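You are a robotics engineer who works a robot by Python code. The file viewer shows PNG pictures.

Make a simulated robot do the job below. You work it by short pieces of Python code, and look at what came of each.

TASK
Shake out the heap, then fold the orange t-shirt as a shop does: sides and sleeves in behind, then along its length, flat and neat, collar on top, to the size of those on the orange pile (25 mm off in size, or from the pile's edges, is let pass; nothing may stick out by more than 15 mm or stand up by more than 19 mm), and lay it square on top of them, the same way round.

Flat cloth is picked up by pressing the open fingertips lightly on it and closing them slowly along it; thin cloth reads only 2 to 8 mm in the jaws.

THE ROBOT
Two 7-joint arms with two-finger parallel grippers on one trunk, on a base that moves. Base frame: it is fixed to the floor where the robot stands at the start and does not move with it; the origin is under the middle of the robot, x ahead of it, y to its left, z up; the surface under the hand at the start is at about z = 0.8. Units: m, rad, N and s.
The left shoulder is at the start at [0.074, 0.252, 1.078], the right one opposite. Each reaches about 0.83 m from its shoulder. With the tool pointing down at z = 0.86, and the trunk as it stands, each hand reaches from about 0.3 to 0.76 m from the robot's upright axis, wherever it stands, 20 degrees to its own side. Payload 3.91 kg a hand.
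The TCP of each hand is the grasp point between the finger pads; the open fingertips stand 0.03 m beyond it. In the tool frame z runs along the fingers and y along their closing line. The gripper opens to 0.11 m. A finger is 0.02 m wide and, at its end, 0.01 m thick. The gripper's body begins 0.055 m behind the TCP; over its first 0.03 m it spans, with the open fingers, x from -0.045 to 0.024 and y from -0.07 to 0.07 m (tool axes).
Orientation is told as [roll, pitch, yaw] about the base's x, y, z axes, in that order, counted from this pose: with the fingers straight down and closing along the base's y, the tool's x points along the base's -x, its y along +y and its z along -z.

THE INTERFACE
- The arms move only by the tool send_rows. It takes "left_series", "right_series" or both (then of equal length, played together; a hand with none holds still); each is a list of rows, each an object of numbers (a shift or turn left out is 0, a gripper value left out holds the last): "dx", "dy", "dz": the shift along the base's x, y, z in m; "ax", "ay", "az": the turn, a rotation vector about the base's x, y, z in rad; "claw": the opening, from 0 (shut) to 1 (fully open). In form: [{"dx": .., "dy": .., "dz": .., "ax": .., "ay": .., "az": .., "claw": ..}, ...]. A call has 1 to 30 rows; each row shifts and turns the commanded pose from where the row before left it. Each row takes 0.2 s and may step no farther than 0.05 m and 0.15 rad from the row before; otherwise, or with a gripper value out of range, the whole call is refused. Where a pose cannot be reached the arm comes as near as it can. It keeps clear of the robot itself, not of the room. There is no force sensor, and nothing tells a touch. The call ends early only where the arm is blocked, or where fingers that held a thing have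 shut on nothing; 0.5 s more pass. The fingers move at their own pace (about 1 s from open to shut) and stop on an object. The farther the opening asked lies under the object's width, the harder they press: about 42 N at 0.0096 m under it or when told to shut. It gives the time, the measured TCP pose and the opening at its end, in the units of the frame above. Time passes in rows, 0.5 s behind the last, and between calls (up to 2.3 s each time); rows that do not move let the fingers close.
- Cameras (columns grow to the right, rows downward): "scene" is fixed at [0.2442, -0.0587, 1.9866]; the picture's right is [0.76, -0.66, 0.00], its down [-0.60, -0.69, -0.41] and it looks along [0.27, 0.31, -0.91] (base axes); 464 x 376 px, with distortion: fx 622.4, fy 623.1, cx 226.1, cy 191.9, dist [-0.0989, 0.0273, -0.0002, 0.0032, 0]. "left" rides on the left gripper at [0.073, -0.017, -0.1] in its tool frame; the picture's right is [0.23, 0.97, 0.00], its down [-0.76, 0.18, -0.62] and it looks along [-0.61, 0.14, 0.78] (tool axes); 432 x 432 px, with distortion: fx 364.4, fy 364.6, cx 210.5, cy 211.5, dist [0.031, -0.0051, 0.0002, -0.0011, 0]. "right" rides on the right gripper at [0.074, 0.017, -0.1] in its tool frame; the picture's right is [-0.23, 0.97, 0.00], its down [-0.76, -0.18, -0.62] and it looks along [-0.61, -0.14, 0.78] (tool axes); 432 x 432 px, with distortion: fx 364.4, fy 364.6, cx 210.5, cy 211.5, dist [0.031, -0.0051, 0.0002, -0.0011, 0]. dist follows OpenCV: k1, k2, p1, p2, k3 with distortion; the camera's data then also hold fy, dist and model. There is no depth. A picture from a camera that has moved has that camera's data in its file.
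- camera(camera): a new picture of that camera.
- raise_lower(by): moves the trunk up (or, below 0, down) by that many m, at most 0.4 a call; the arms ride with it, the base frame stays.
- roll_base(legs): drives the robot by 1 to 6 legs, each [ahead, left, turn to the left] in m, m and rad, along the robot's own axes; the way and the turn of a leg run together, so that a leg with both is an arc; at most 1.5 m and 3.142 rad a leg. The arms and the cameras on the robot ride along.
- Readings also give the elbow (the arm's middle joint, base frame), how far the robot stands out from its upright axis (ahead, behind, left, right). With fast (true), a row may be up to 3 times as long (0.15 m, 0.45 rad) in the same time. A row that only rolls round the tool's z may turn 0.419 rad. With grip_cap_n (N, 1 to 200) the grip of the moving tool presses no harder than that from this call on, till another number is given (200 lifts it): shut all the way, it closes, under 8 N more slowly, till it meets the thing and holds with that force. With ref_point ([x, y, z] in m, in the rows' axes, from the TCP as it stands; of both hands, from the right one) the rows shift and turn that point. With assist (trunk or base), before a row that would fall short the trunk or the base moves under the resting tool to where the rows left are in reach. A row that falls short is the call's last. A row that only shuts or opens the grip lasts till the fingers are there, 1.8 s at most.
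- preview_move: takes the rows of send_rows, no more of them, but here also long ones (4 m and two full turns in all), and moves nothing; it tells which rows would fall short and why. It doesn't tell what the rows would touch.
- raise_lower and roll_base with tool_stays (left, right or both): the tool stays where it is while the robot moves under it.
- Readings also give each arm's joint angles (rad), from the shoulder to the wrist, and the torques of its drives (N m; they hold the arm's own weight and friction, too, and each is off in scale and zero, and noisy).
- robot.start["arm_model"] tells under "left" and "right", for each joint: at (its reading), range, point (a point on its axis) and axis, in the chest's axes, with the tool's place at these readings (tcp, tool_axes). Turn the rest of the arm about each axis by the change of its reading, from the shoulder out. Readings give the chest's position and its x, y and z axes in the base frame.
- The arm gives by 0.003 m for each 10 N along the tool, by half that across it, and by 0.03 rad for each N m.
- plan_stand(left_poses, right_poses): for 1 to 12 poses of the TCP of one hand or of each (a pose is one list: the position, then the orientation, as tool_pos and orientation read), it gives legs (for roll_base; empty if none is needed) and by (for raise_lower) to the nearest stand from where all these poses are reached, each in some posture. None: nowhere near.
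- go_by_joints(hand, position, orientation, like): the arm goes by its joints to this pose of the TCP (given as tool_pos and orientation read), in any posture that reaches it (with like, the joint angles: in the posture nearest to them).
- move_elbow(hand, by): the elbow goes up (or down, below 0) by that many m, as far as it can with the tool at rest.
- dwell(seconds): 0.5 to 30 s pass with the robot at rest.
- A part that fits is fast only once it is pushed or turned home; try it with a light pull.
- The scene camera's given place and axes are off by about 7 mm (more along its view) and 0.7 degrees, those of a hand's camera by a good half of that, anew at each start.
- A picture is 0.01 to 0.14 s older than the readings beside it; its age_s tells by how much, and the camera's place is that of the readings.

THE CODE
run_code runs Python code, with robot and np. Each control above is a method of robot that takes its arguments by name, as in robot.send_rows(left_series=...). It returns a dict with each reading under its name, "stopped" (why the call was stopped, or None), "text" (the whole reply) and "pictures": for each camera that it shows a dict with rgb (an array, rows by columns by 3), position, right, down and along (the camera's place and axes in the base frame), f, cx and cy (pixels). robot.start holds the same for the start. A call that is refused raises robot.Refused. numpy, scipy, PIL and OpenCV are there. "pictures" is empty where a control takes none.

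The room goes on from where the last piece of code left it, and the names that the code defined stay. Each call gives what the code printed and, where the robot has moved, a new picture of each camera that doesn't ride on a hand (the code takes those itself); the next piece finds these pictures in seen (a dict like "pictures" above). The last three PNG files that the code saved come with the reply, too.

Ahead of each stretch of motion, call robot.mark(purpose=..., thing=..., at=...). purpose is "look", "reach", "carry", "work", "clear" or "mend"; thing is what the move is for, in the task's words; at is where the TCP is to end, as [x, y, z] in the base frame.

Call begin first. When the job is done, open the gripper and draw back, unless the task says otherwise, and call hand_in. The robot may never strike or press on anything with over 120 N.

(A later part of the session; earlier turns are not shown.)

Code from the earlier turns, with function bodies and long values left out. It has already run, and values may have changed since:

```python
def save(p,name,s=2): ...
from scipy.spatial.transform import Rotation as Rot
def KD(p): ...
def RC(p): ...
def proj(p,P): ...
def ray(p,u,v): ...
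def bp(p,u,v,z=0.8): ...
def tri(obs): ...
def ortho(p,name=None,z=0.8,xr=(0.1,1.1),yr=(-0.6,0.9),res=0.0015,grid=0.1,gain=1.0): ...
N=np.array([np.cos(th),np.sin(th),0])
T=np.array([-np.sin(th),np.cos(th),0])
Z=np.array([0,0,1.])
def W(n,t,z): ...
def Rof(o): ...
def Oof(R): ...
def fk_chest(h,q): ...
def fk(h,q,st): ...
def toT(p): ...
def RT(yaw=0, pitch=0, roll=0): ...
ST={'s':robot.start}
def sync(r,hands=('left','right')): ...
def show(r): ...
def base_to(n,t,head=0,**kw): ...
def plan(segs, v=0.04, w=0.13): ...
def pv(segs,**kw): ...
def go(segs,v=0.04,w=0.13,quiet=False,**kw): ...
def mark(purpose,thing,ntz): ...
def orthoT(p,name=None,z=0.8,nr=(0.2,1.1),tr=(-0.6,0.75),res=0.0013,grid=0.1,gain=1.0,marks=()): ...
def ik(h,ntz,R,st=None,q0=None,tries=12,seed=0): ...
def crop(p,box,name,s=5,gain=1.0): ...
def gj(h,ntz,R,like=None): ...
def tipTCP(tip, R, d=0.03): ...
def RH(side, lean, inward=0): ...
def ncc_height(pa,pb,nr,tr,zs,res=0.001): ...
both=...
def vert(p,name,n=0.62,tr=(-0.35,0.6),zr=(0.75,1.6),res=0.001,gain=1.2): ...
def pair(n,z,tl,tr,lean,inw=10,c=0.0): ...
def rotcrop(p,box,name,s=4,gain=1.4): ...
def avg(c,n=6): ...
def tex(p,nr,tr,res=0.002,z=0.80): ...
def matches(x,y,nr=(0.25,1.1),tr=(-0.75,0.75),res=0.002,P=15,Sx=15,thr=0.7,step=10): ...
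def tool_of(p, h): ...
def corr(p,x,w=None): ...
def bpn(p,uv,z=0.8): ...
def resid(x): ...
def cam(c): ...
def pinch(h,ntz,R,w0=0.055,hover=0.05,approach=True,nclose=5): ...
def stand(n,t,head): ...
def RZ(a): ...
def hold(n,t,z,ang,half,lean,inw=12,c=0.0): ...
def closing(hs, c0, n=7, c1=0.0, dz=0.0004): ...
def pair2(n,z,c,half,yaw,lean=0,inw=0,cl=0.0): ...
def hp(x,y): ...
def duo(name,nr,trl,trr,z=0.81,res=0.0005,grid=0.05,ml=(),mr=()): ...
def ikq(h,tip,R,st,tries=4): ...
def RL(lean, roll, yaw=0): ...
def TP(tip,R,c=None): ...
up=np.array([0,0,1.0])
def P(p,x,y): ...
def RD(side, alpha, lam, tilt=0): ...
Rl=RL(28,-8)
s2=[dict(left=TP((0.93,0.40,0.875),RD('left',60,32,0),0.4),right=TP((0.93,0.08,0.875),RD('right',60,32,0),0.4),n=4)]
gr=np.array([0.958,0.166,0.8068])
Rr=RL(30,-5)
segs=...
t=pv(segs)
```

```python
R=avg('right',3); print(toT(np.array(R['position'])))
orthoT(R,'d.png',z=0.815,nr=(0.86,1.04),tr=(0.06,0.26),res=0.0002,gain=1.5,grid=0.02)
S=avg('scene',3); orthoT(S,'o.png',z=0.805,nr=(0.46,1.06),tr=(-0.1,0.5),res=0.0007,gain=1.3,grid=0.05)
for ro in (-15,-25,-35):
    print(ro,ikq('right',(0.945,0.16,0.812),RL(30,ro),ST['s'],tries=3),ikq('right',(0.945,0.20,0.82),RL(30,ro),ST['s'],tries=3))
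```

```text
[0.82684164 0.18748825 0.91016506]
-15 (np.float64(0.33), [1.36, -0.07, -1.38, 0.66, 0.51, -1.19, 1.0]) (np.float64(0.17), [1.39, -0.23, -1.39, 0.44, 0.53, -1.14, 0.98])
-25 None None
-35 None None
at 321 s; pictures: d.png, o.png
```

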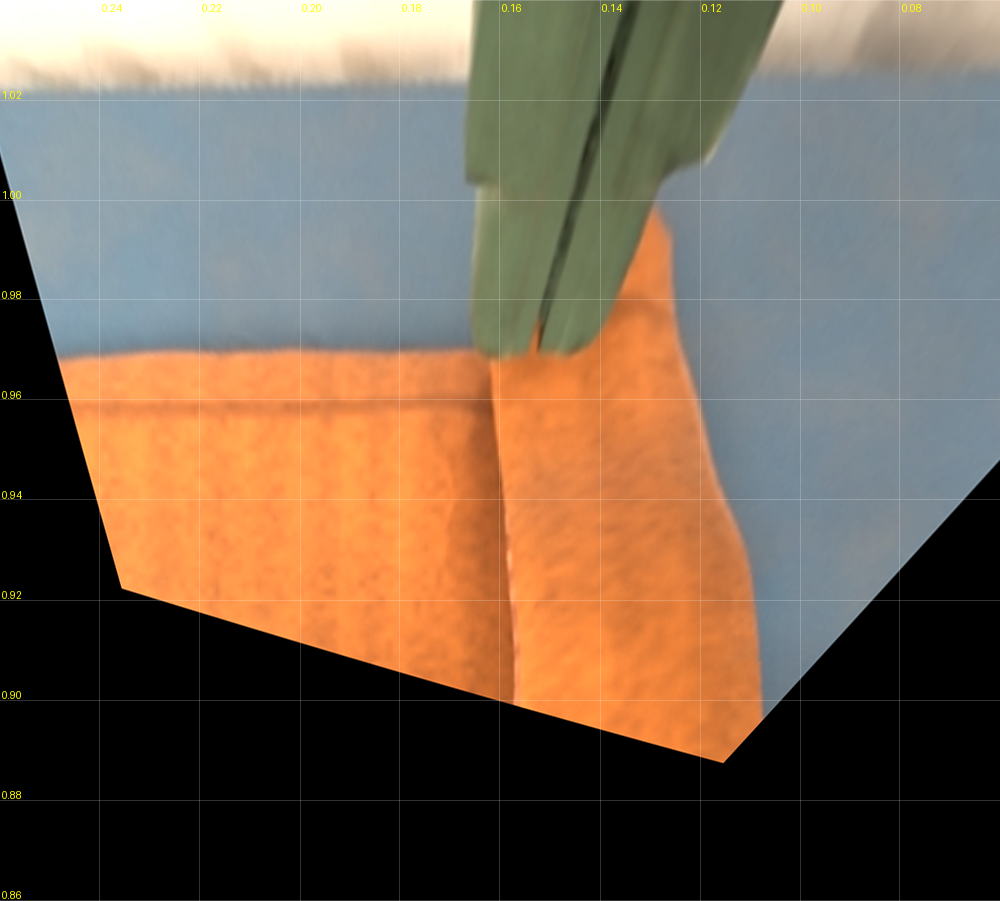

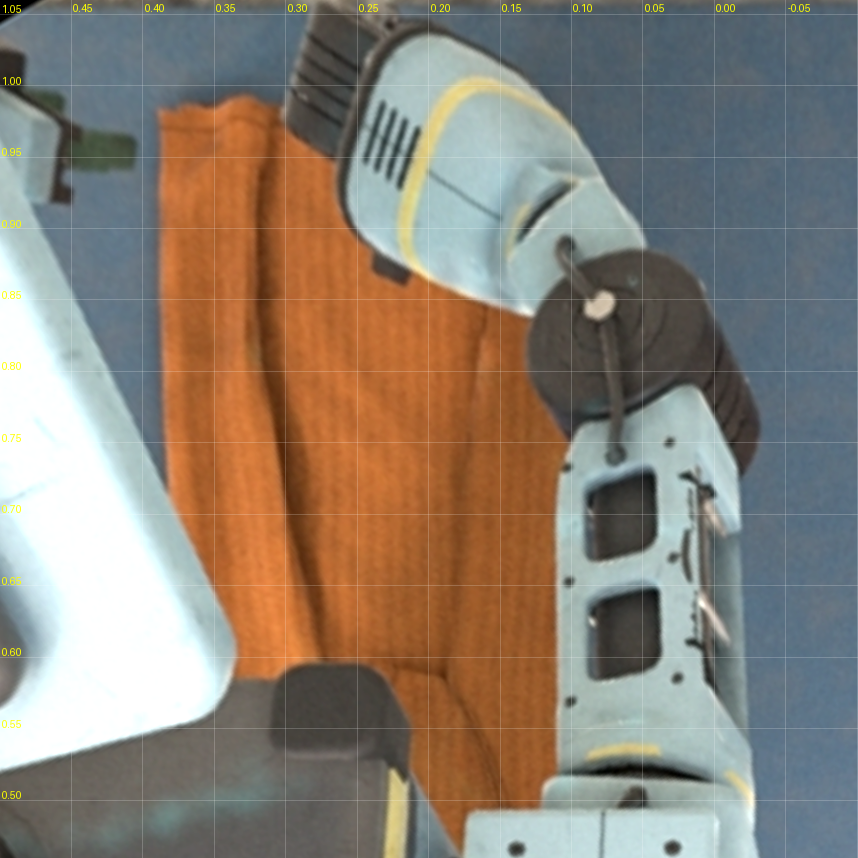

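```python
Rr=RL(30,6)
segs=[dict(right=TP((0.955,0.141,0.830),RL(30,2),0.0),n=1),
      dict(right=TP((0.955,0.142,0.8115),Rr,0.0),n=2),
      dict(right=TP((0.956,0.165,0.8085),Rr,0.0),n=3),
      dict(right=TP((0.957,0.196,0.8070),Rr,0.0),n=4)]
t=pv(segs)
if 'short' not in t:
    r=go(segs); both('h.png'); orthoT(R,'d.png',z=0.81,nr=(0.86,1.04),tr=(0.06,0.26),res=0.0002,gain=1.5,grid=0.02)
```

```text
10 rows: every row is in reach
left ntz [0.9163 0.4088 0.9005] err [0.  0.8 0.1] rpy [ -0.1 -31.9 -30. ] w 0.0442 q [ 1.51  0.56 -1.55  1.27  1.2  -0.81  0.29] elb [0.59 0.64 1.13]
right ntz [0.9421 0.1917 0.8348] err [ 0.  -1.1  2. ] rpy [  5.8 -29.9  -0.1] w 0.0002 q [ 1.49  0.05 -1.73  0.75  1.06 -0.78  0.95] elb [ 0.62 -0.    1.11]
t 323.5 base [0.276 0.237] 0.2 chest [0.287 0.235 1.233] stopped None
at 324 s; pictures: scene, h.png, d.png
```

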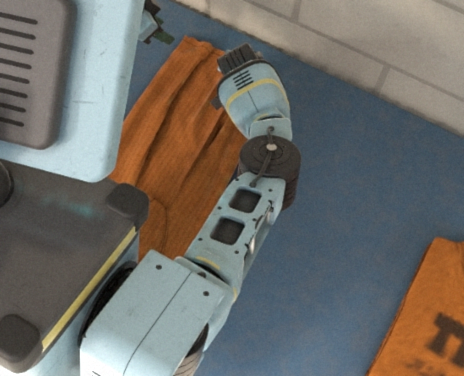

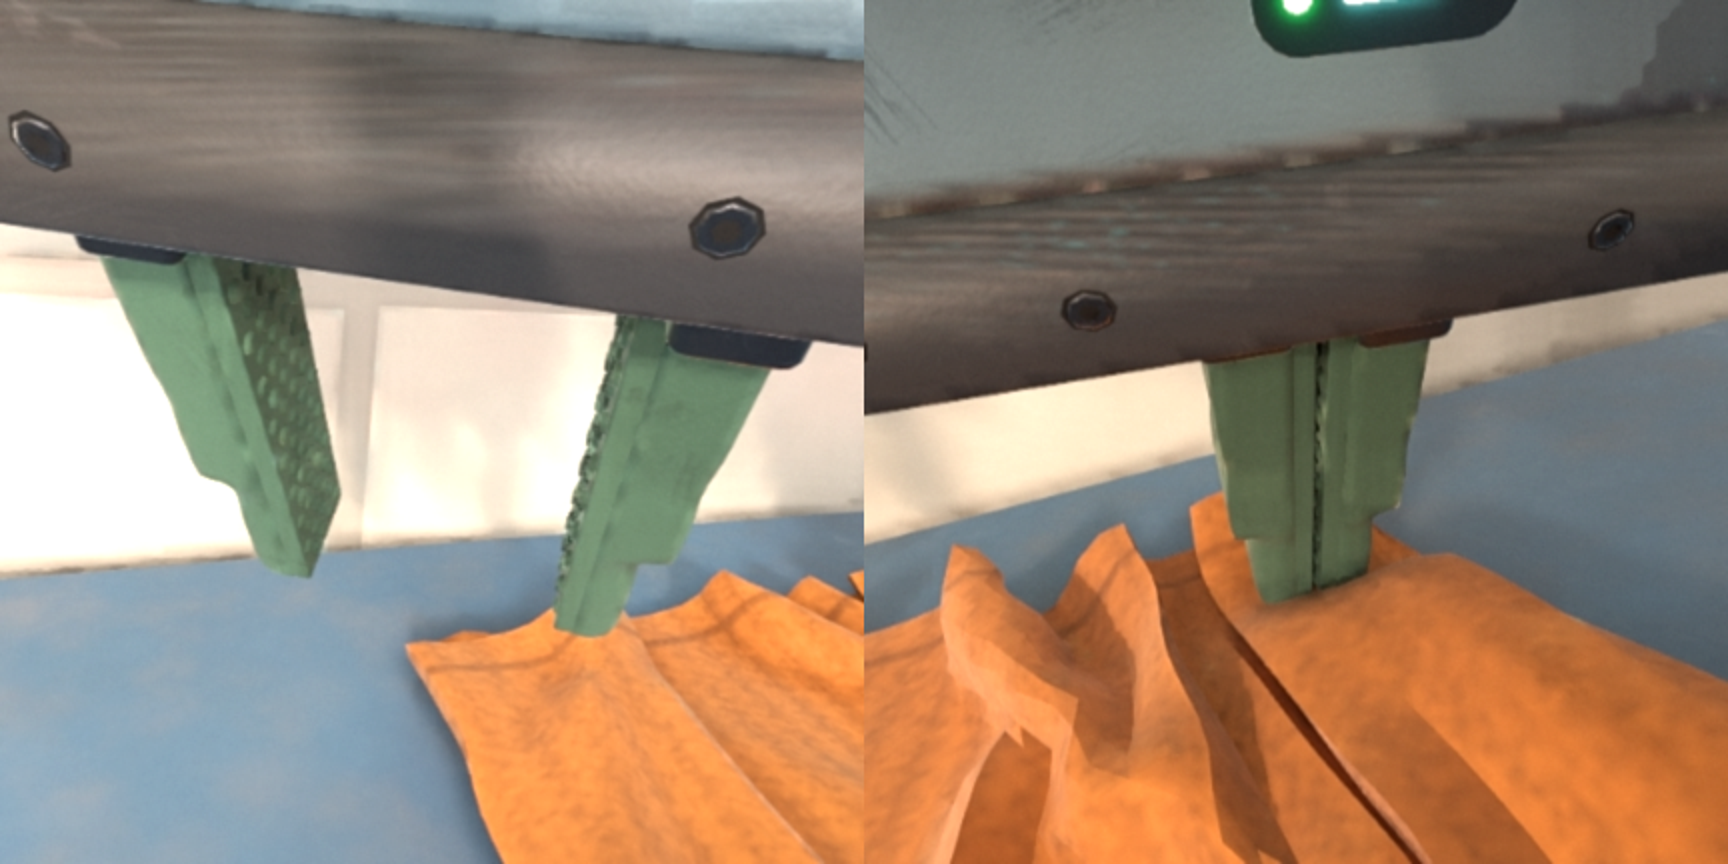

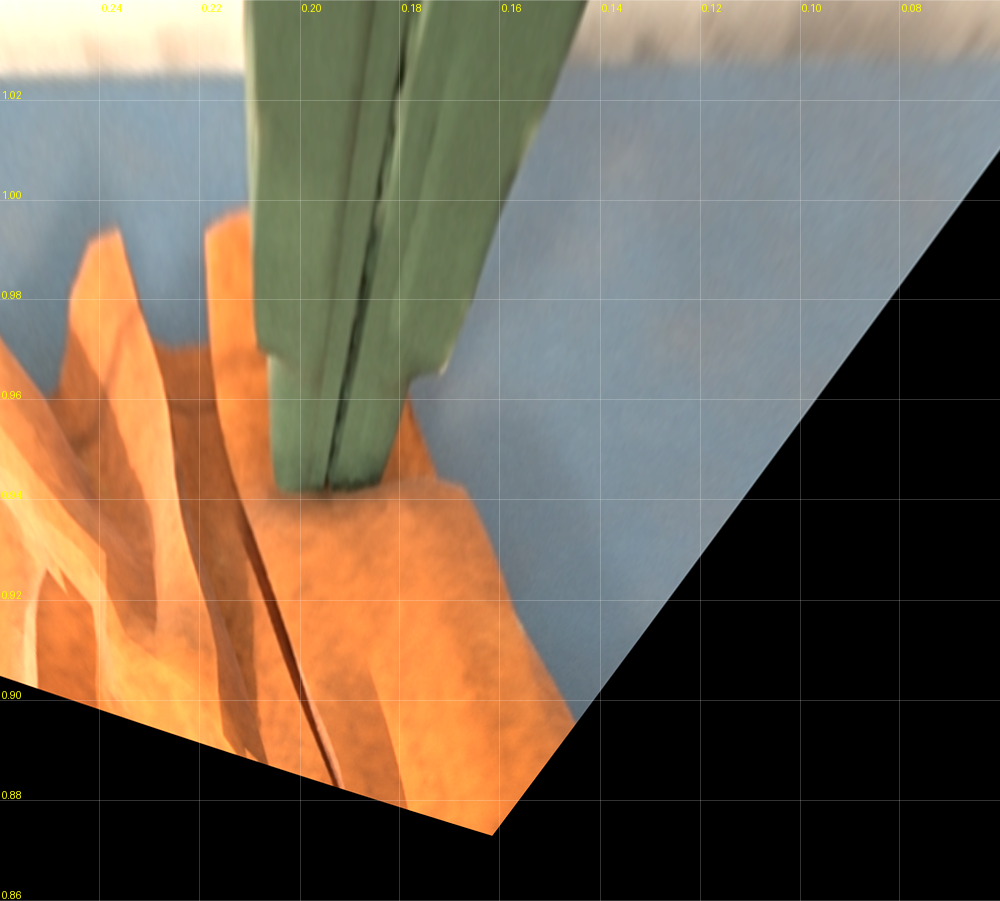

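```python
segs=[dict(right=TP((0.957,0.165,0.8072),Rr,0.0),n=3),
      dict(right=TP((0.957,0.136,0.8075),Rr,0.0),n=3),
      dict(right=TP((0.955,0.142,0.838),RL(30,-4),0.1),n=2),
      dict(right=TP((0.950,0.152,0.840),RL(30,-14),0.42),n=2)]
t=pv(segs)
if 'short' not in t:
    r=go(segs); both('h.png'); orthoT(R,'d.png',z=0.815,nr=(0.86,1.04),tr=(0.06,0.26),res=0.0002,gain=1.5,grid=0.02)
    S=avg('scene',3); orthoT(S,'o.png',z=0.805,nr=(0.46,1.06),tr=(-0.1,0.5),res=0.0007,gain=1.3,grid=0.05)
```

```text
10 rows: every row is in reach
left ntz [0.9171 0.4084 0.9006] err [0.8 0.4 0.2] rpy [ -0.1 -31.9 -30. ] w 0.0442 q [ 1.51  0.56 -1.55  1.27  1.2  -0.81  0.29] elb [0.59 0.64 1.13]
right ntz [0.9353 0.1584 0.866 ] err [-0.2 -0.9  0.8] rpy [-14.3 -30.1   0.2] w 0.046 q [ 1.57 -0.   -1.83  0.78  0.94 -1.12  1.15] elb [0.63 0.01 1.14]
t 326.2 base [0.276 0.237] 0.2 chest [0.287 0.235 1.234] stopped None
at 326 s; pictures: scene, h.png, d.png, o.png
```

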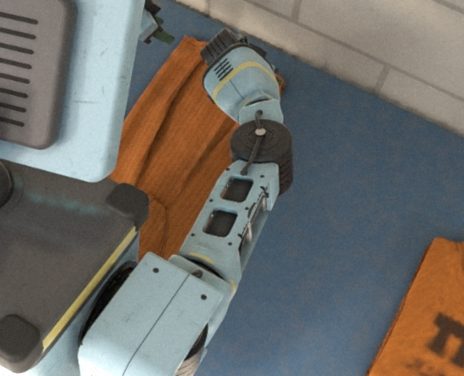

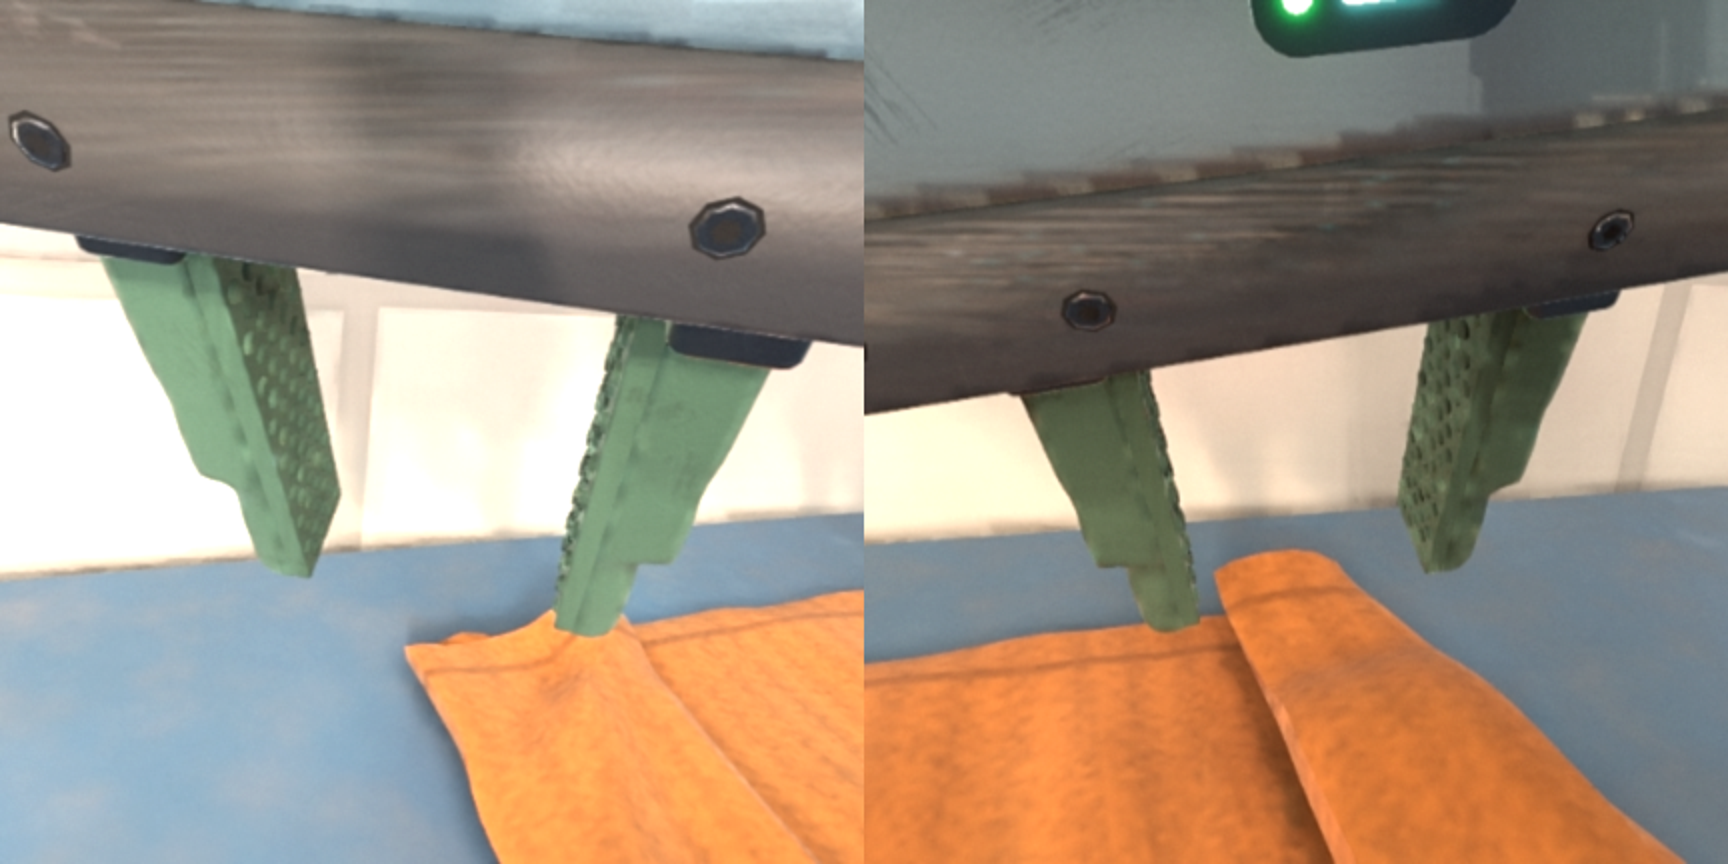

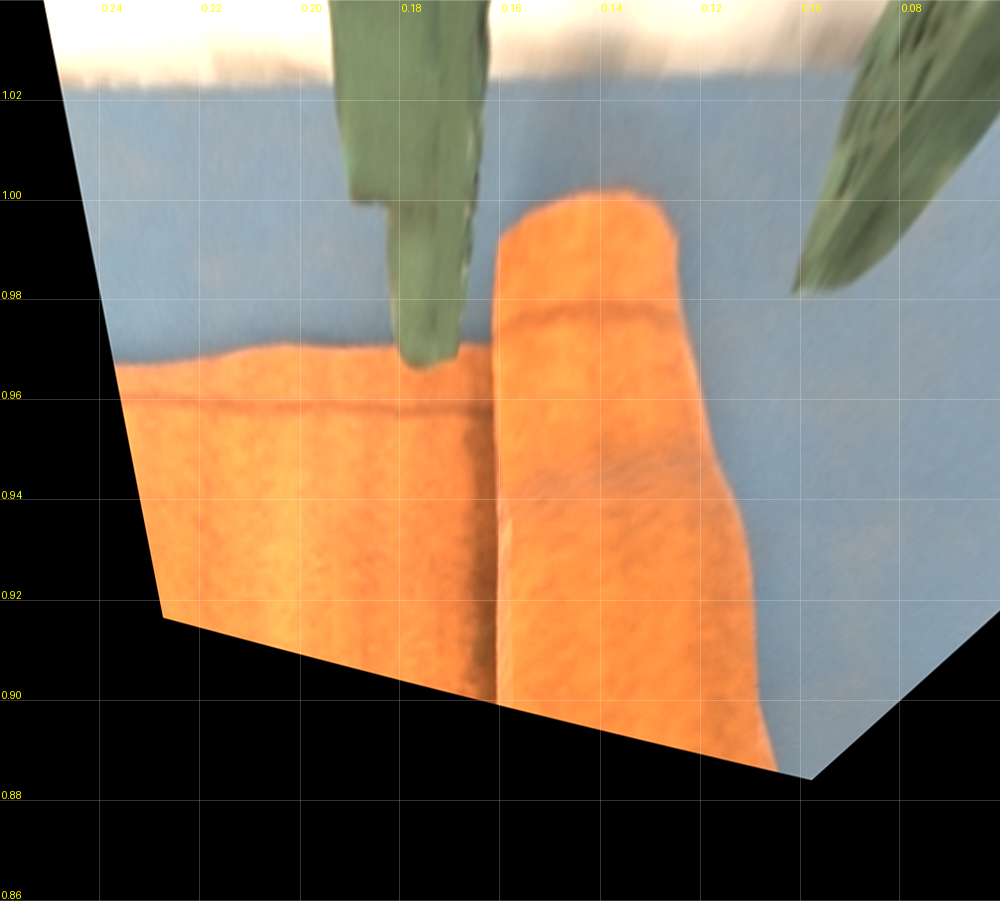

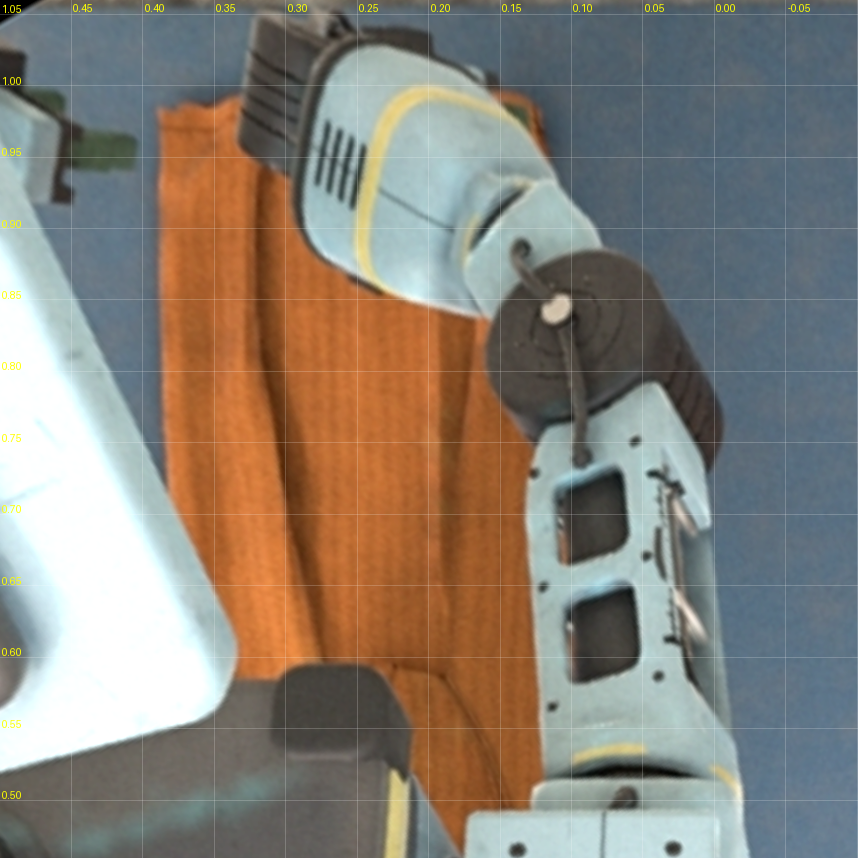

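```python
Rr=RL(30,-13)
segs=[dict(right=TP((0.953,0.157,0.8125),Rr,0.36),n=3),
      dict(right=TP((0.953,0.148,0.8115),Rr,(0.36,0.18)),n=3),
      dict(right=TP((0.953,0.140,0.8105),Rr,(0.18,0.0)),n=3),
      dict(right=(None,None,0.0),n=2),
      dict(right=TP((0.954,0.150,0.830),RL(30,-8),0.0),n=2)]
t=pv(segs)
if 'short' not in t:
    r=go(segs); both('h.png')
```

```text
13 rows: every row is in reach
left ntz [0.9172 0.4089 0.9002] err [ 0.9  0.9 -0.2] rpy [ -0.1 -31.9 -30. ] w 0.0442 q [ 1.51  0.55 -1.55  1.27  1.2  -0.81  0.29] elb [0.59 0.64 1.13]
right ntz [0.9393 0.1536 0.857 ] err [ 0.1 -0.6  1.3] rpy [ -8.  -29.9  -0.2] w 0.002 q [ 1.56  0.06 -1.83  0.83  0.98 -1.    1.12] elb [ 0.63 -0.01  1.13]
t 329.3 base [0.276 0.237] 0.2 chest [0.287 0.235 1.234] stopped None
at 329 s; pictures: scene, h.png
```

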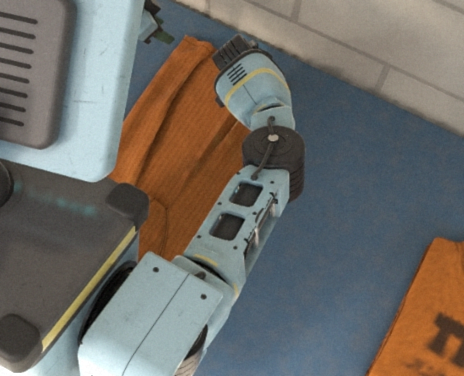

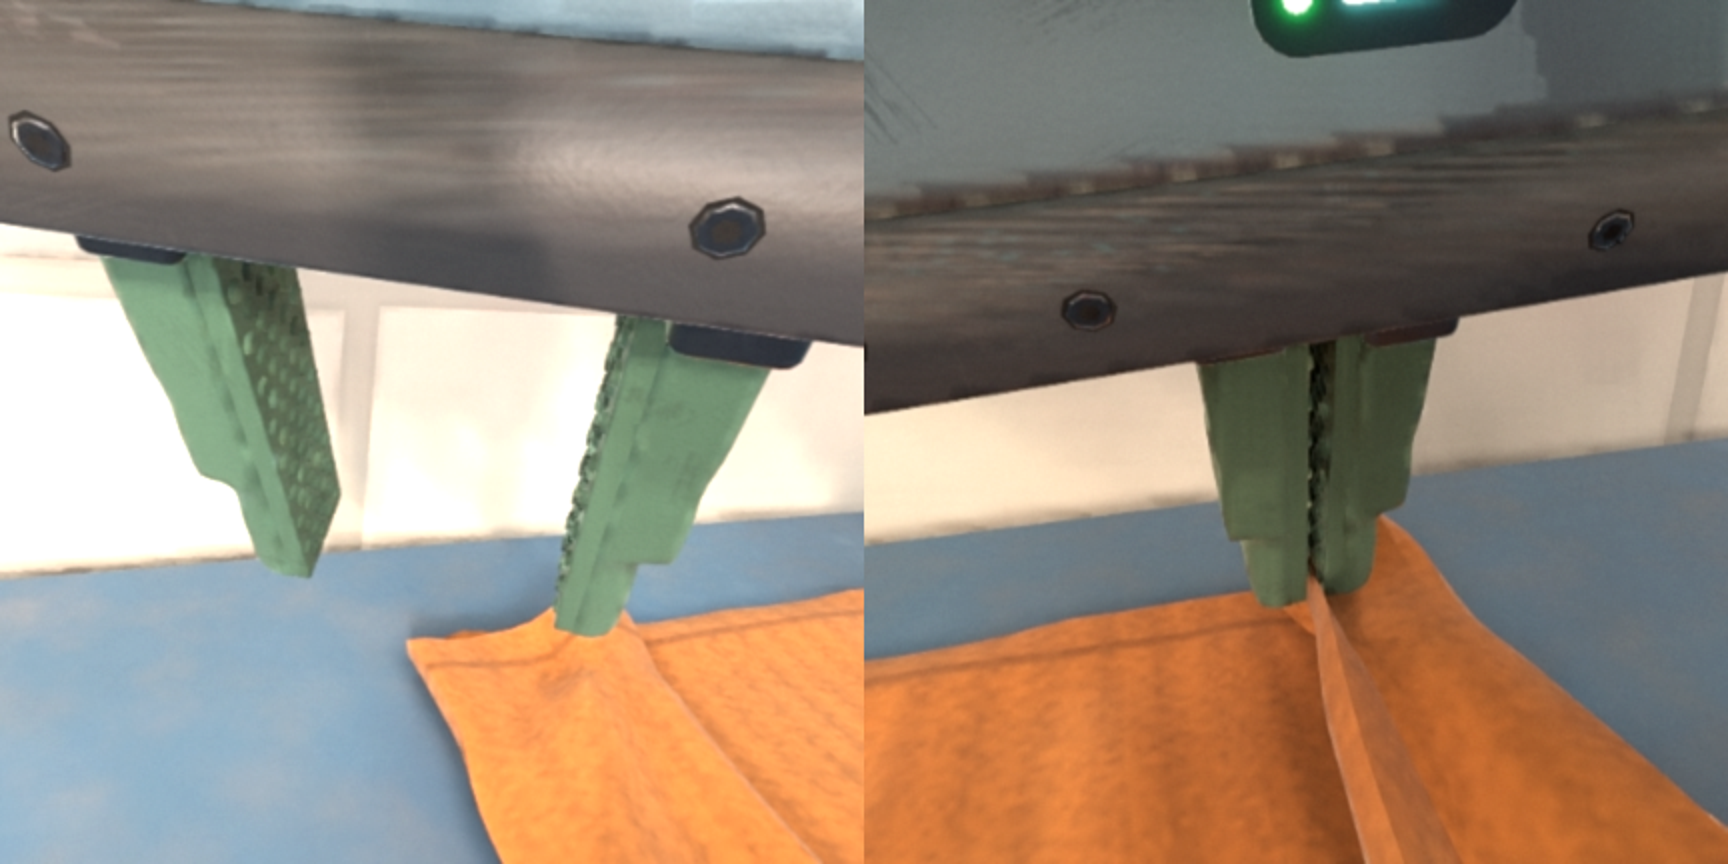

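```python
segs=[dict(right=TP((0.955,0.175,0.838),RL(30,0),0.0),n=3),
      dict(right=TP((0.956,0.200,0.828),RL(30,4),0.0),n=3)]
t=pv(segs)
if 'short' not in t:
    r=go(segs); both('h.png'); orthoT(R,'d.png',z=0.81,nr=(0.86,1.04),tr=(0.06,0.26),res=0.0002,gain=1.5,grid=0.02)
```

```text
6 rows: every row is in reach
left ntz [0.9171 0.4086 0.9004] err [ 0.8  0.6 -0. ] rpy [ -0.1 -31.9 -30. ] w 0.0442 q [ 1.51  0.55 -1.55  1.27  1.2  -0.81  0.29] elb [0.59 0.64 1.13]
right ntz [0.9406 0.1977 0.8546] err [-0.5 -0.2  0.7] rpy [  3.9 -30.3   0.1] w 0.002 q [ 1.52  0.05 -1.74  0.81  1.03 -0.85  1.01] elb [ 0.62 -0.    1.12]
t 331.1 base [0.276 0.237] 0.2 chest [0.287 0.235 1.234] stopped None
at 331 s; pictures: scene, h.png, d.png
```

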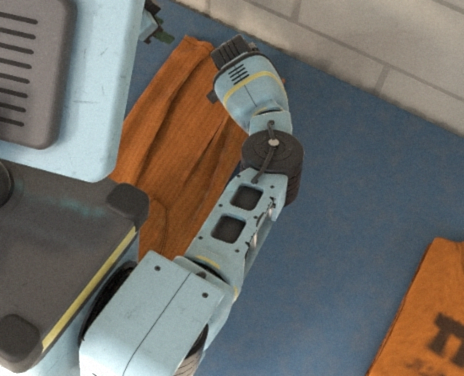

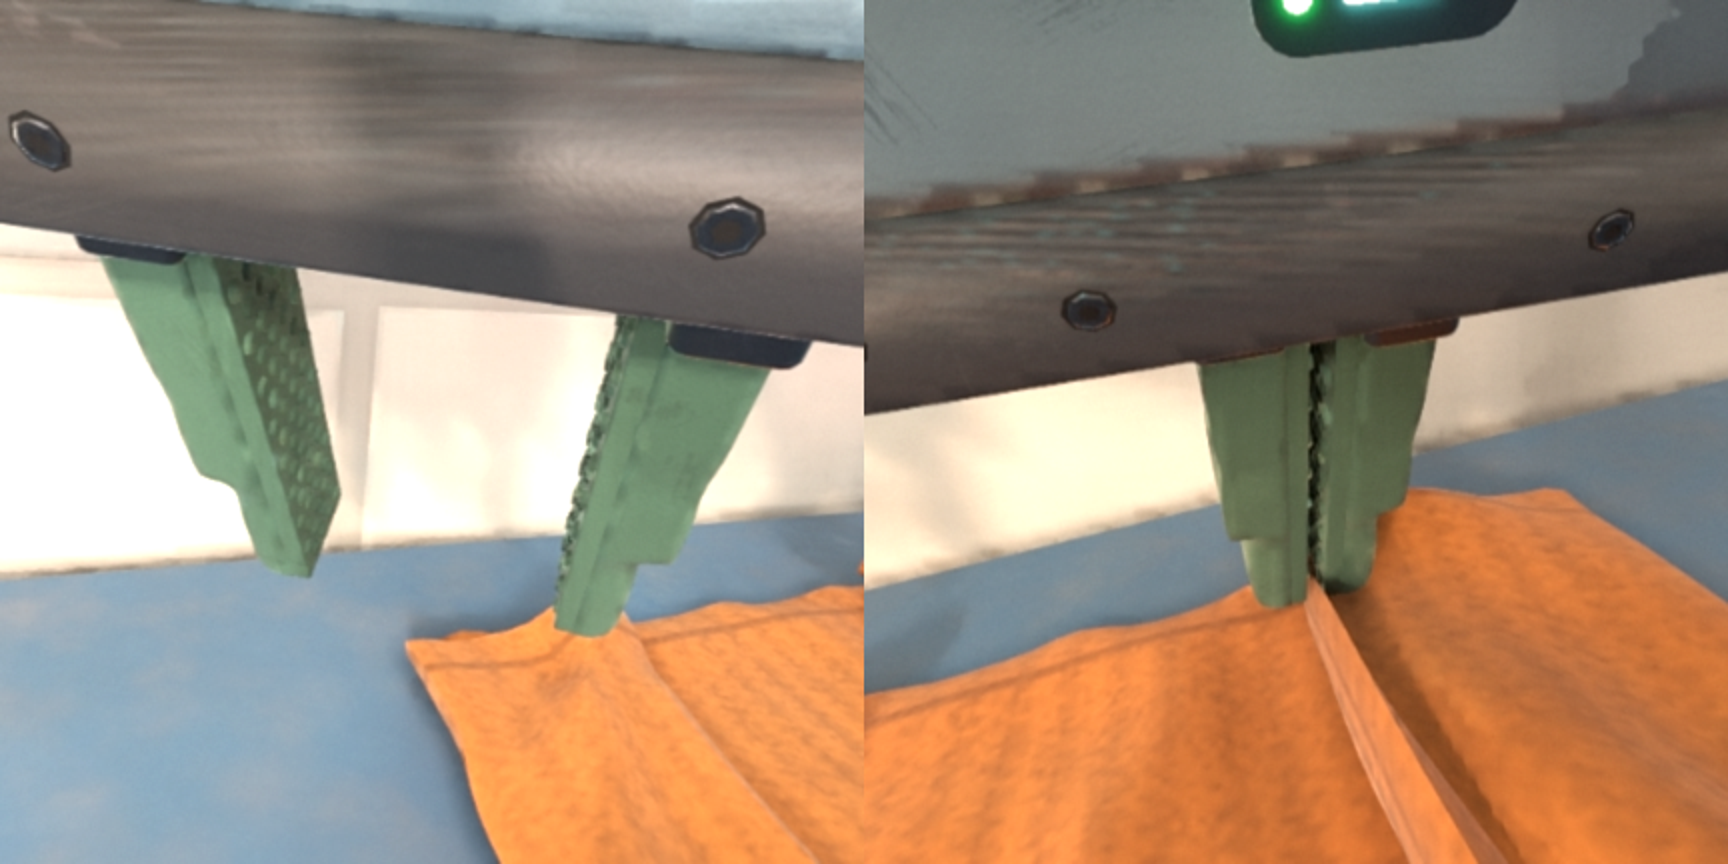

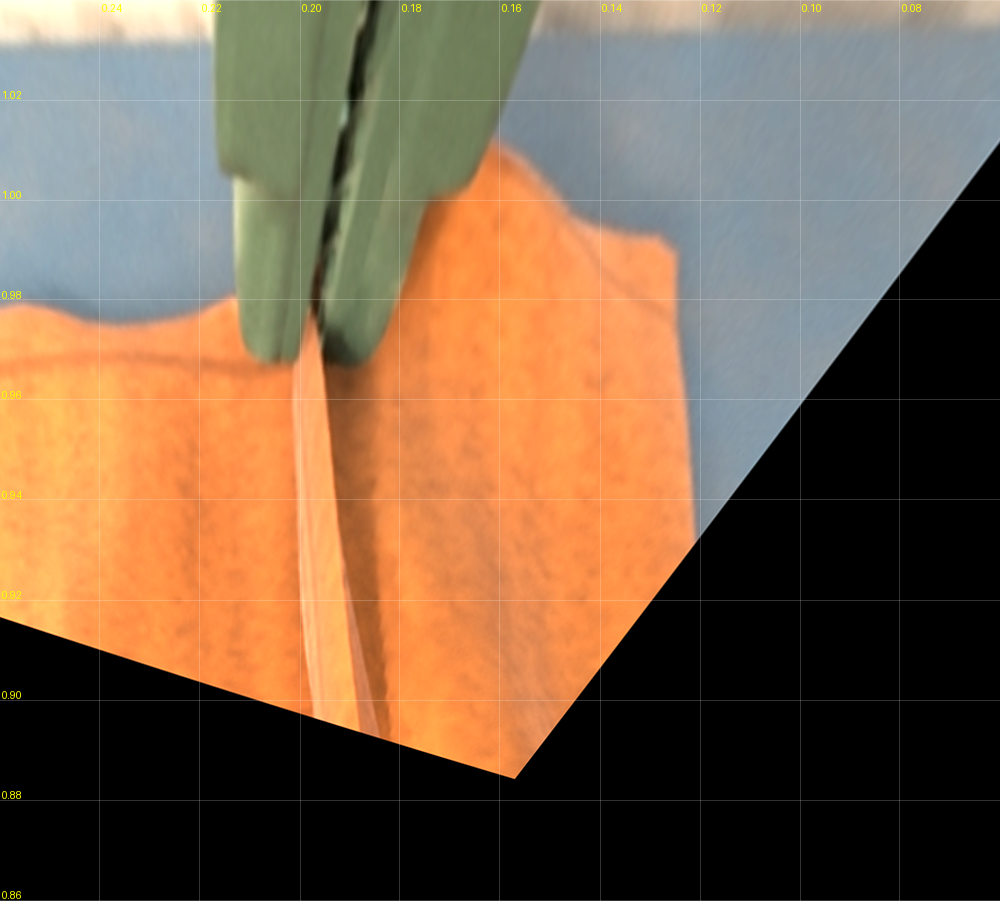

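```python
segs=[dict(right=TP((0.956,0.198,0.816),RL(30,4),0.0),n=2),
      dict(right=(None,None,0.2),n=2),
      dict(right=TP((0.956,0.232,0.8125),RL(30,4),0.2),n=3),
      dict(right=TP((0.945,0.225,0.865),RL(30,6),0.3),n=2)]
s2=[dict(right=TP((0.93,0.06,0.875),RD('right',50,34,0),0.4),n=4)]
t=pv(segs+s2)
if 'short' not in t:
    r=go(segs,quiet=True)
    mark('reach','hem of the orange t-shirt, all layers',(0.92,0.05,0.90))
    r=go(s2); both('h.png')
    S=avg('scene',3); orthoT(S,'o.png',z=0.805,nr=(0.46,1.06),tr=(-0.1,0.5),res=0.0007,gain=1.3,grid=0.05)
    duo('d.png',(0.86,1.04),(0.24,0.44),(0.04,0.24),z=0.81,res=0.0003,grid=0.02)
```

```text
15 rows: every row is in reach
left ntz [0.9171 0.4087 0.9003] err [ 0.9  0.7 -0.1] rpy [ -0.1 -31.9 -30. ] w 0.0442 q [ 1.52  0.55 -1.57  1.27  1.21 -0.8   0.29] elb [0.59 0.64 1.14]
right ntz [0.9165 0.0487 0.9   ] err [-0.6 -0.5  0.1] rpy [ -0.  -34.2  39.9] w 0.044 q [ 1.6   0.6  -1.73  1.25  1.5  -0.64 -0.02] elb [ 0.59 -0.18  1.16]
t 335.9 base [0.276 0.237] 0.2 chest [0.287 0.235 1.234] stopped None
at 336 s; pictures: scene, h.png, o.png, d.png
```

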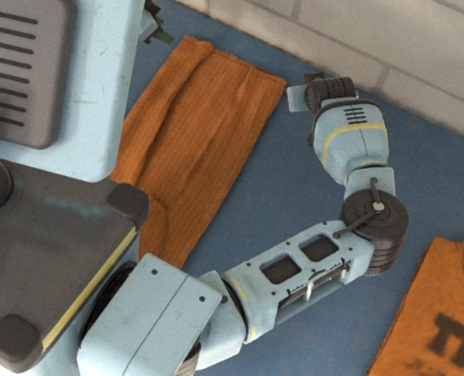

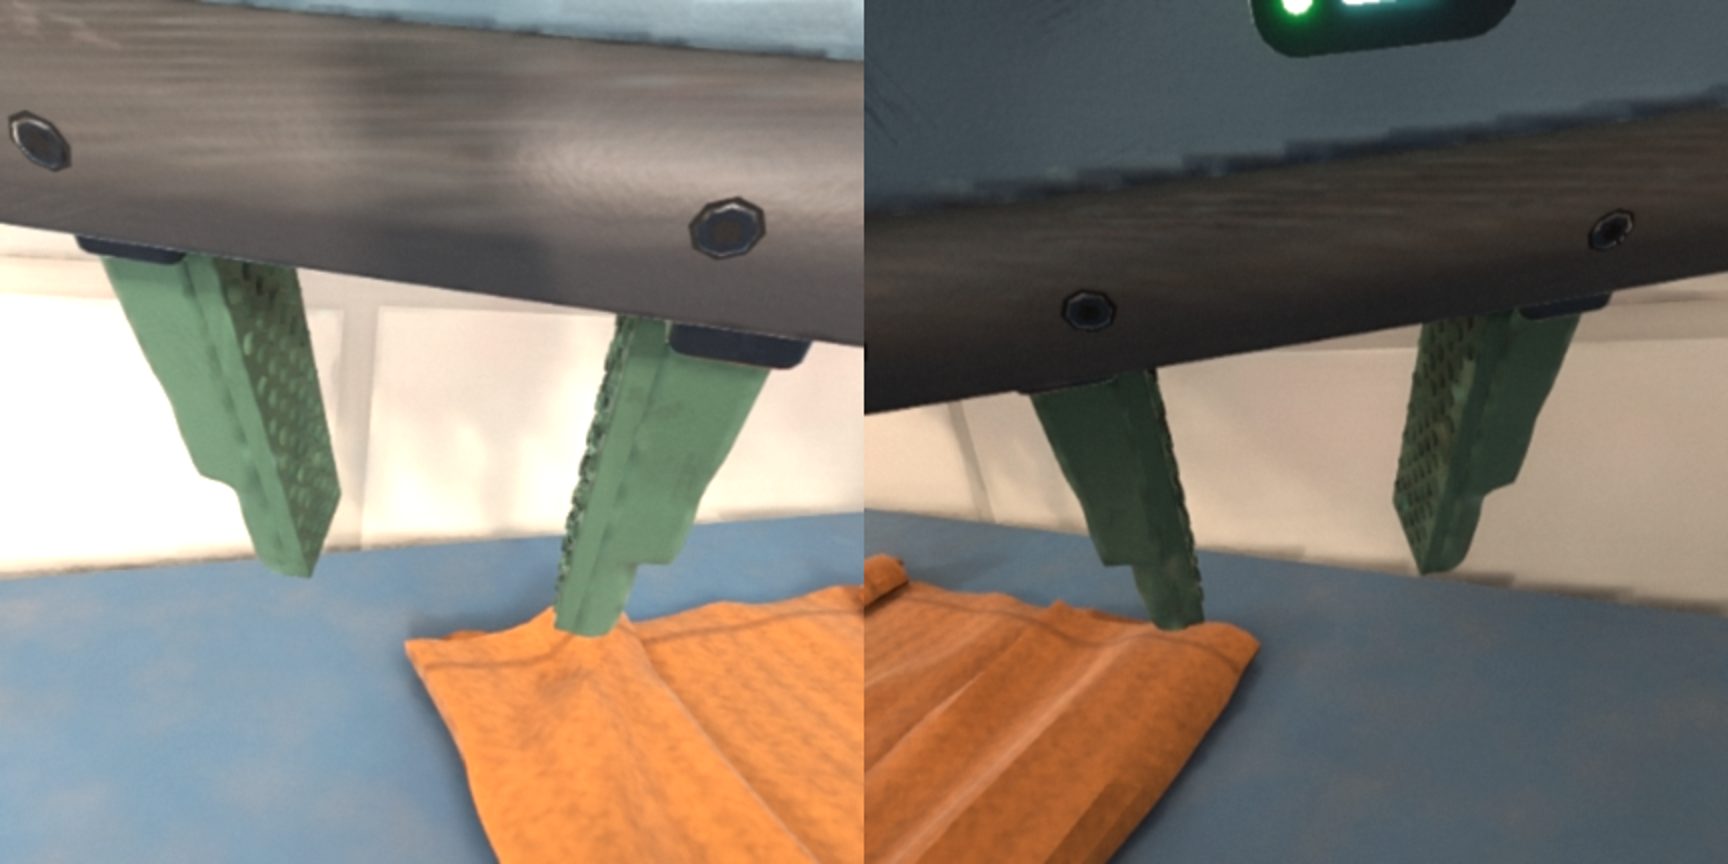

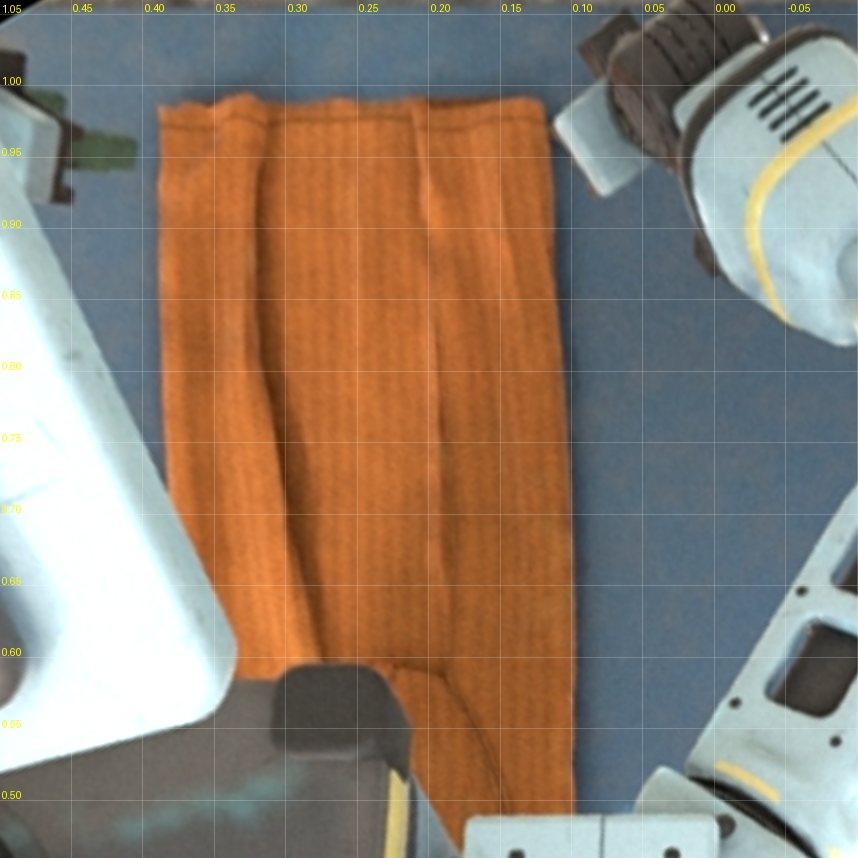

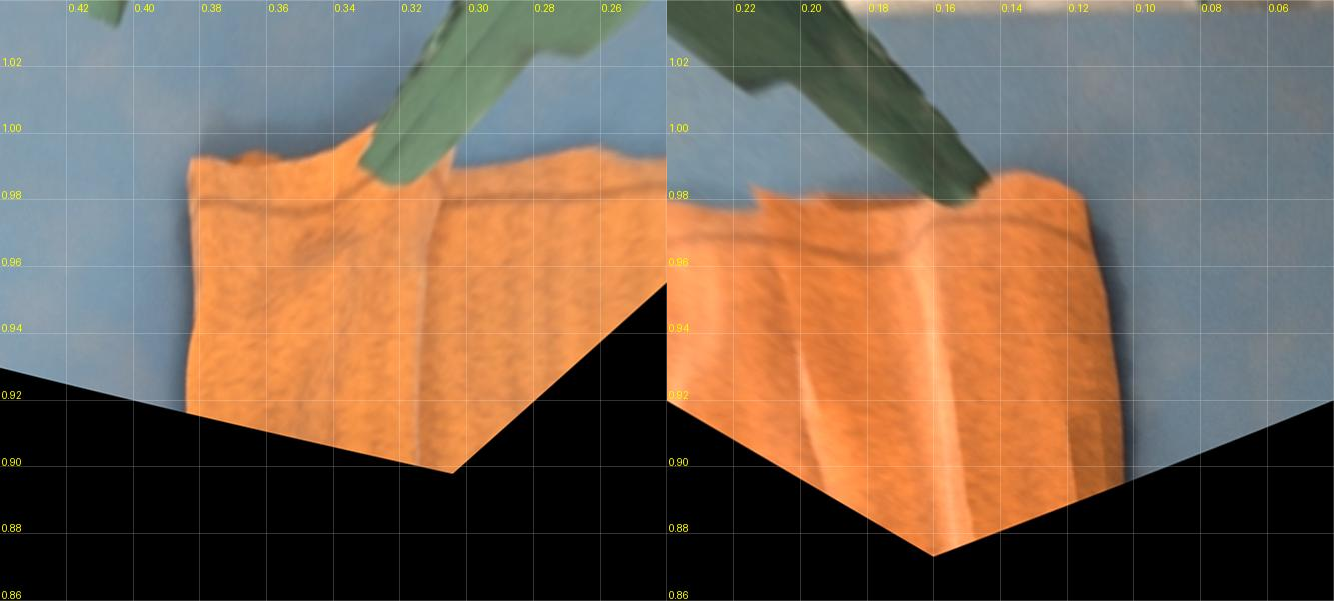

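```python
def stand2(n,t,dz):
    s=stand(n,t,0); f=-dz/0.144
    ax=np.array(s['chest axes']); rot=Rot.from_rotvec(np.radians(16.3*f)*T).as_matrix()
    s['chest axes']=ax@rot.T; s['chest position']=np.array(s['chest position'])+0.048*f*N+dz*Z; return s
for nb,dz in ((0.276,0),(0.30,0),(0.276,-0.07),(0.295,-0.07),(0.276,-0.14)):
    st=stand2(nb,0.245,dz)
    out=[]
    for a,l,ti in((0,30,8),(10,35,8),(20,35,8),(30,35,8),(40,35,8)):
        o=ikq('left',(0.98,0.335,0.806),RD('left',a,l,ti),st,tries=2); out.append((a,None if o is None else (o[0],o[1][3])))
    print(nb,dz,out)
```

```text
0.276 0 [(0, None), (10, None), (20, None), (30, (np.float64(0.43), 0.47)), (40, (np.float64(0.56), 0.66))]
0.3 0 [(0, None), (10, None), (20, (np.float64(0.56), 0.6)), (30, (np.float64(0.63), 0.78)), (40, (np.float64(0.65), 0.89))]
0.276 -0.07 [(0, (np.float64(0.26), 0.29)), (10, (np.float64(0.63), 0.67)), (20, (np.float64(0.68), 0.87)), (30, (np.float64(0.72), 1.0)), (40, (np.float64(0.74), 1.09))]
0.295 -0.07 [(0, (np.float64(0.63), 0.67)), (10, (np.float64(0.74), 0.87)), (20, (np.float64(0.75), 1.02)), (30, (np.float64(0.78), 1.13)), (40, (np.float64(0.79), 1.21))]
0.276 -0.14 [(0, (np.float64(0.73), 0.86)), (10, (np.float64(0.78), 1.03)), (20, (np.float64(0.82), 1.16)), (30, (np.float64(0.84), 1.26)), (40, (np.float64(0.84), 1.33))]
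at 336 s; pictures: none, as the robot has not moved
```

```python
for nb,dz in ((0.276,0),(0.295,0),(0.276,-0.05),(0.29,-0.08)):
    st=stand2(nb,0.245,dz)
    for l in (35,45):
        out=[]
        for a in (15,30,40,50,60):
            o=ikq('left',(0.975,0.355,0.806),RD('left',a,l,-6),st,tries=2); out.append((a,None if o is None else o[1][3]))
        print(nb,dz,l,out)
Rq=RD('left',45,45,-6); tcp=np.array(tipTCP((0.975,0.355,0.806),Rq))
print(min((tcp+toT(Rq@np.array([x,y,-0.055])))[2] for x in(-.045,.024) for y in(-.07,.07)),(tcp+toT(Rq@np.array([.073,-.017,-0.1]))))
```

```text
0.276 0 35 [(15, None), (30, None), (40, None), (50, 0.47), (60, 0.68)]
0.276 0 45 [(15, None), (30, None), (40, None), (50, 0.66), (60, 0.84)]
0.295 0 35 [(15, None), (30, None), (40, 0.5), (50, 0.73), (60, 0.87)]
0.295 0 45 [(15, None), (30, None), (40, 0.63), (50, 0.85), (60, 0.99)]
0.276 -0.05 35 [(15, None), (30, 0.42), (40, 0.72), (50, 0.89), (60, 1.01)]
0.276 -0.05 45 [(15, None), (30, 0.55), (40, 0.83), (50, 1.01), (60, 1.13)]
0.29 -0.08 35 [(15, 0.42), (30, 0.85), (40, 1.02), (50, 1.14), (60, 1.23)]
0.29 -0.08 45 [(15, 0.43), (30, 0.92), (40, 1.1), (50, 1.23), (60, 1.33)]
0.8436303622688126 [0.87062128 0.45468611 0.84705804]
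at 336 s; pictures: none, as the robot has not moved
```

```python
st=ST['s']
for a,l in ((0,0),(0,20),(10,20),(15,25),(20,30)):
    out=[]
    for n in (0.86,0.88,0.90,0.92):
        o=ikq('left',(n,0.34,0.806),RD('left',a,l,-6),st,tries=2); o2=ikq('right',(n,0.16,0.806),RD('right',a,l,-6),st,tries=2)
        out.append((n,None if o is None else o[1][3],None if o2 is None else o2[1][3]))
    print(a,l,out)
for ti in (22,28,34):
    print(ti,ikq('left',(0.975,0.34,0.818),RD('left',10,20,ti),st,tries=2),ikq('right',(0.975,0.16,0.818),RD('right',10,20,ti),st,tries=2))
```

```text
0 0 [(0.86, 0.6, 0.49), (0.88, None, None), (0.9, None, None), (0.92, None, None)]
0 20 [(0.86, 0.71, 0.68), (0.88, 0.4, 0.31), (0.9, None, None), (0.92, None, None)]
10 20 [(0.86, 0.85, 0.82), (0.88, 0.64, 0.6), (0.9, None, None), (0.92, None, None)]
15 25 [(0.86, 0.94, 0.92), (0.88, 0.76, 0.74), (0.9, 0.49, 0.45), (0.92, None, None)]
20 30 [(0.86, 1.02, 1.01), (0.88, 0.87, 0.86), (0.9, 0.67, 0.65), (0.92, 0.27, 0.24)]
22 (np.float64(0.58), [1.43, 0.18, -1.46, 0.69, -1.85, 0.78, 2.34]) (np.float64(0.51), [1.44, 0.11, -1.48, 0.64, -1.86, 0.77, 2.37])
28 (np.float64(0.61), [1.29, 0.21, -1.19, 0.84, 0.88, -0.82, -0.67]) (np.float64(0.55), [1.31, 0.15, -1.22, 0.8, 0.86, -0.81, -0.62])
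34 (np.float64(0.64), [1.24, 0.24, -1.18, 0.94, 0.67, -0.79, -0.51]) (np.float64(0.58), [1.26, 0.18, -1.22, 0.9, 0.66, -0.79, -0.45])
at 336 s; pictures: none, as the robot has not moved
```

```python
def corners(R,claw,sgn):
    w=claw*0.11/2
    return np.array([toT(R@np.array([x,sgn*y,0.03])) for x in(-.01,.01) for y in(w,w+.01)])
def FP(h,R,claw,finger,pt):
    # TCP so that the lowest tip corner of the named finger ('near'/'far' along n) is at height pt[2], its pad edge's middle at pt[:2]
    sg=1 if (toT(R[:,1])[0]>0)==(finger=='far') else -1
    cs=corners(R,claw,sg); m=toT(R@np.array([0,sg*claw*0.055,0.03]))
    return ((pt[0]-m[0],pt[1]-m[1],pt[2]-cs[:,2].min()),R,claw)
Rl=RD('left',12,20,28); Rr=RD('right',12,20,28); cl=0.3
A=lambda n,dz: dict(left=FP('left',Rl,cl,'near',(n,0.342,0.805+dz)),right=FP('right',Rr,cl,'near',(n,0.160,0.799+dz)))
segs=[dict(**A(0.958,0.04),n=5),dict(**A(0.958,0.012),n=1),dict(**A(0.958,0),n=2),dict(**A(0.915,0),n=4)]
t=pv(segs+[dict(**A(0.86,0))])
if 'short' not in t:
    mark('work','orange t-shirt: slide the hem within reach',segs[-1]['left'][0])
    r=go(segs); both('h.png')
    S=avg('scene',3); orthoT(S,'o.png',z=0.805,nr=(0.46,1.06),tr=(-0.1,0.5),res=0.0007,gain=1.3,grid=0.05)
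```

```text
16 rows: every row is in reach
left ntz [0.9128 0.354  0.8455] err [-0.2  0.5  0.5] rpy [ 27.8 -19.9 -77.9] w 0.033 q [ 1.51  0.39 -1.74  1.19  0.97 -0.7  -0.16] elb [0.61 0.59 1.12]
right ntz [0.9132 0.1479 0.8402] err [ 0.1 -0.5  1.2] rpy [-28.3 -20.   78.2] w 0.0326 q [ 1.6   0.29 -1.94  1.14  1.02 -0.62 -0.01] elb [ 0.62 -0.08  1.14]
t 339.2 base [0.276 0.237] 0.2 chest [0.287 0.235 1.234] stopped None
at 339 s; pictures: scene, h.png, o.png
```

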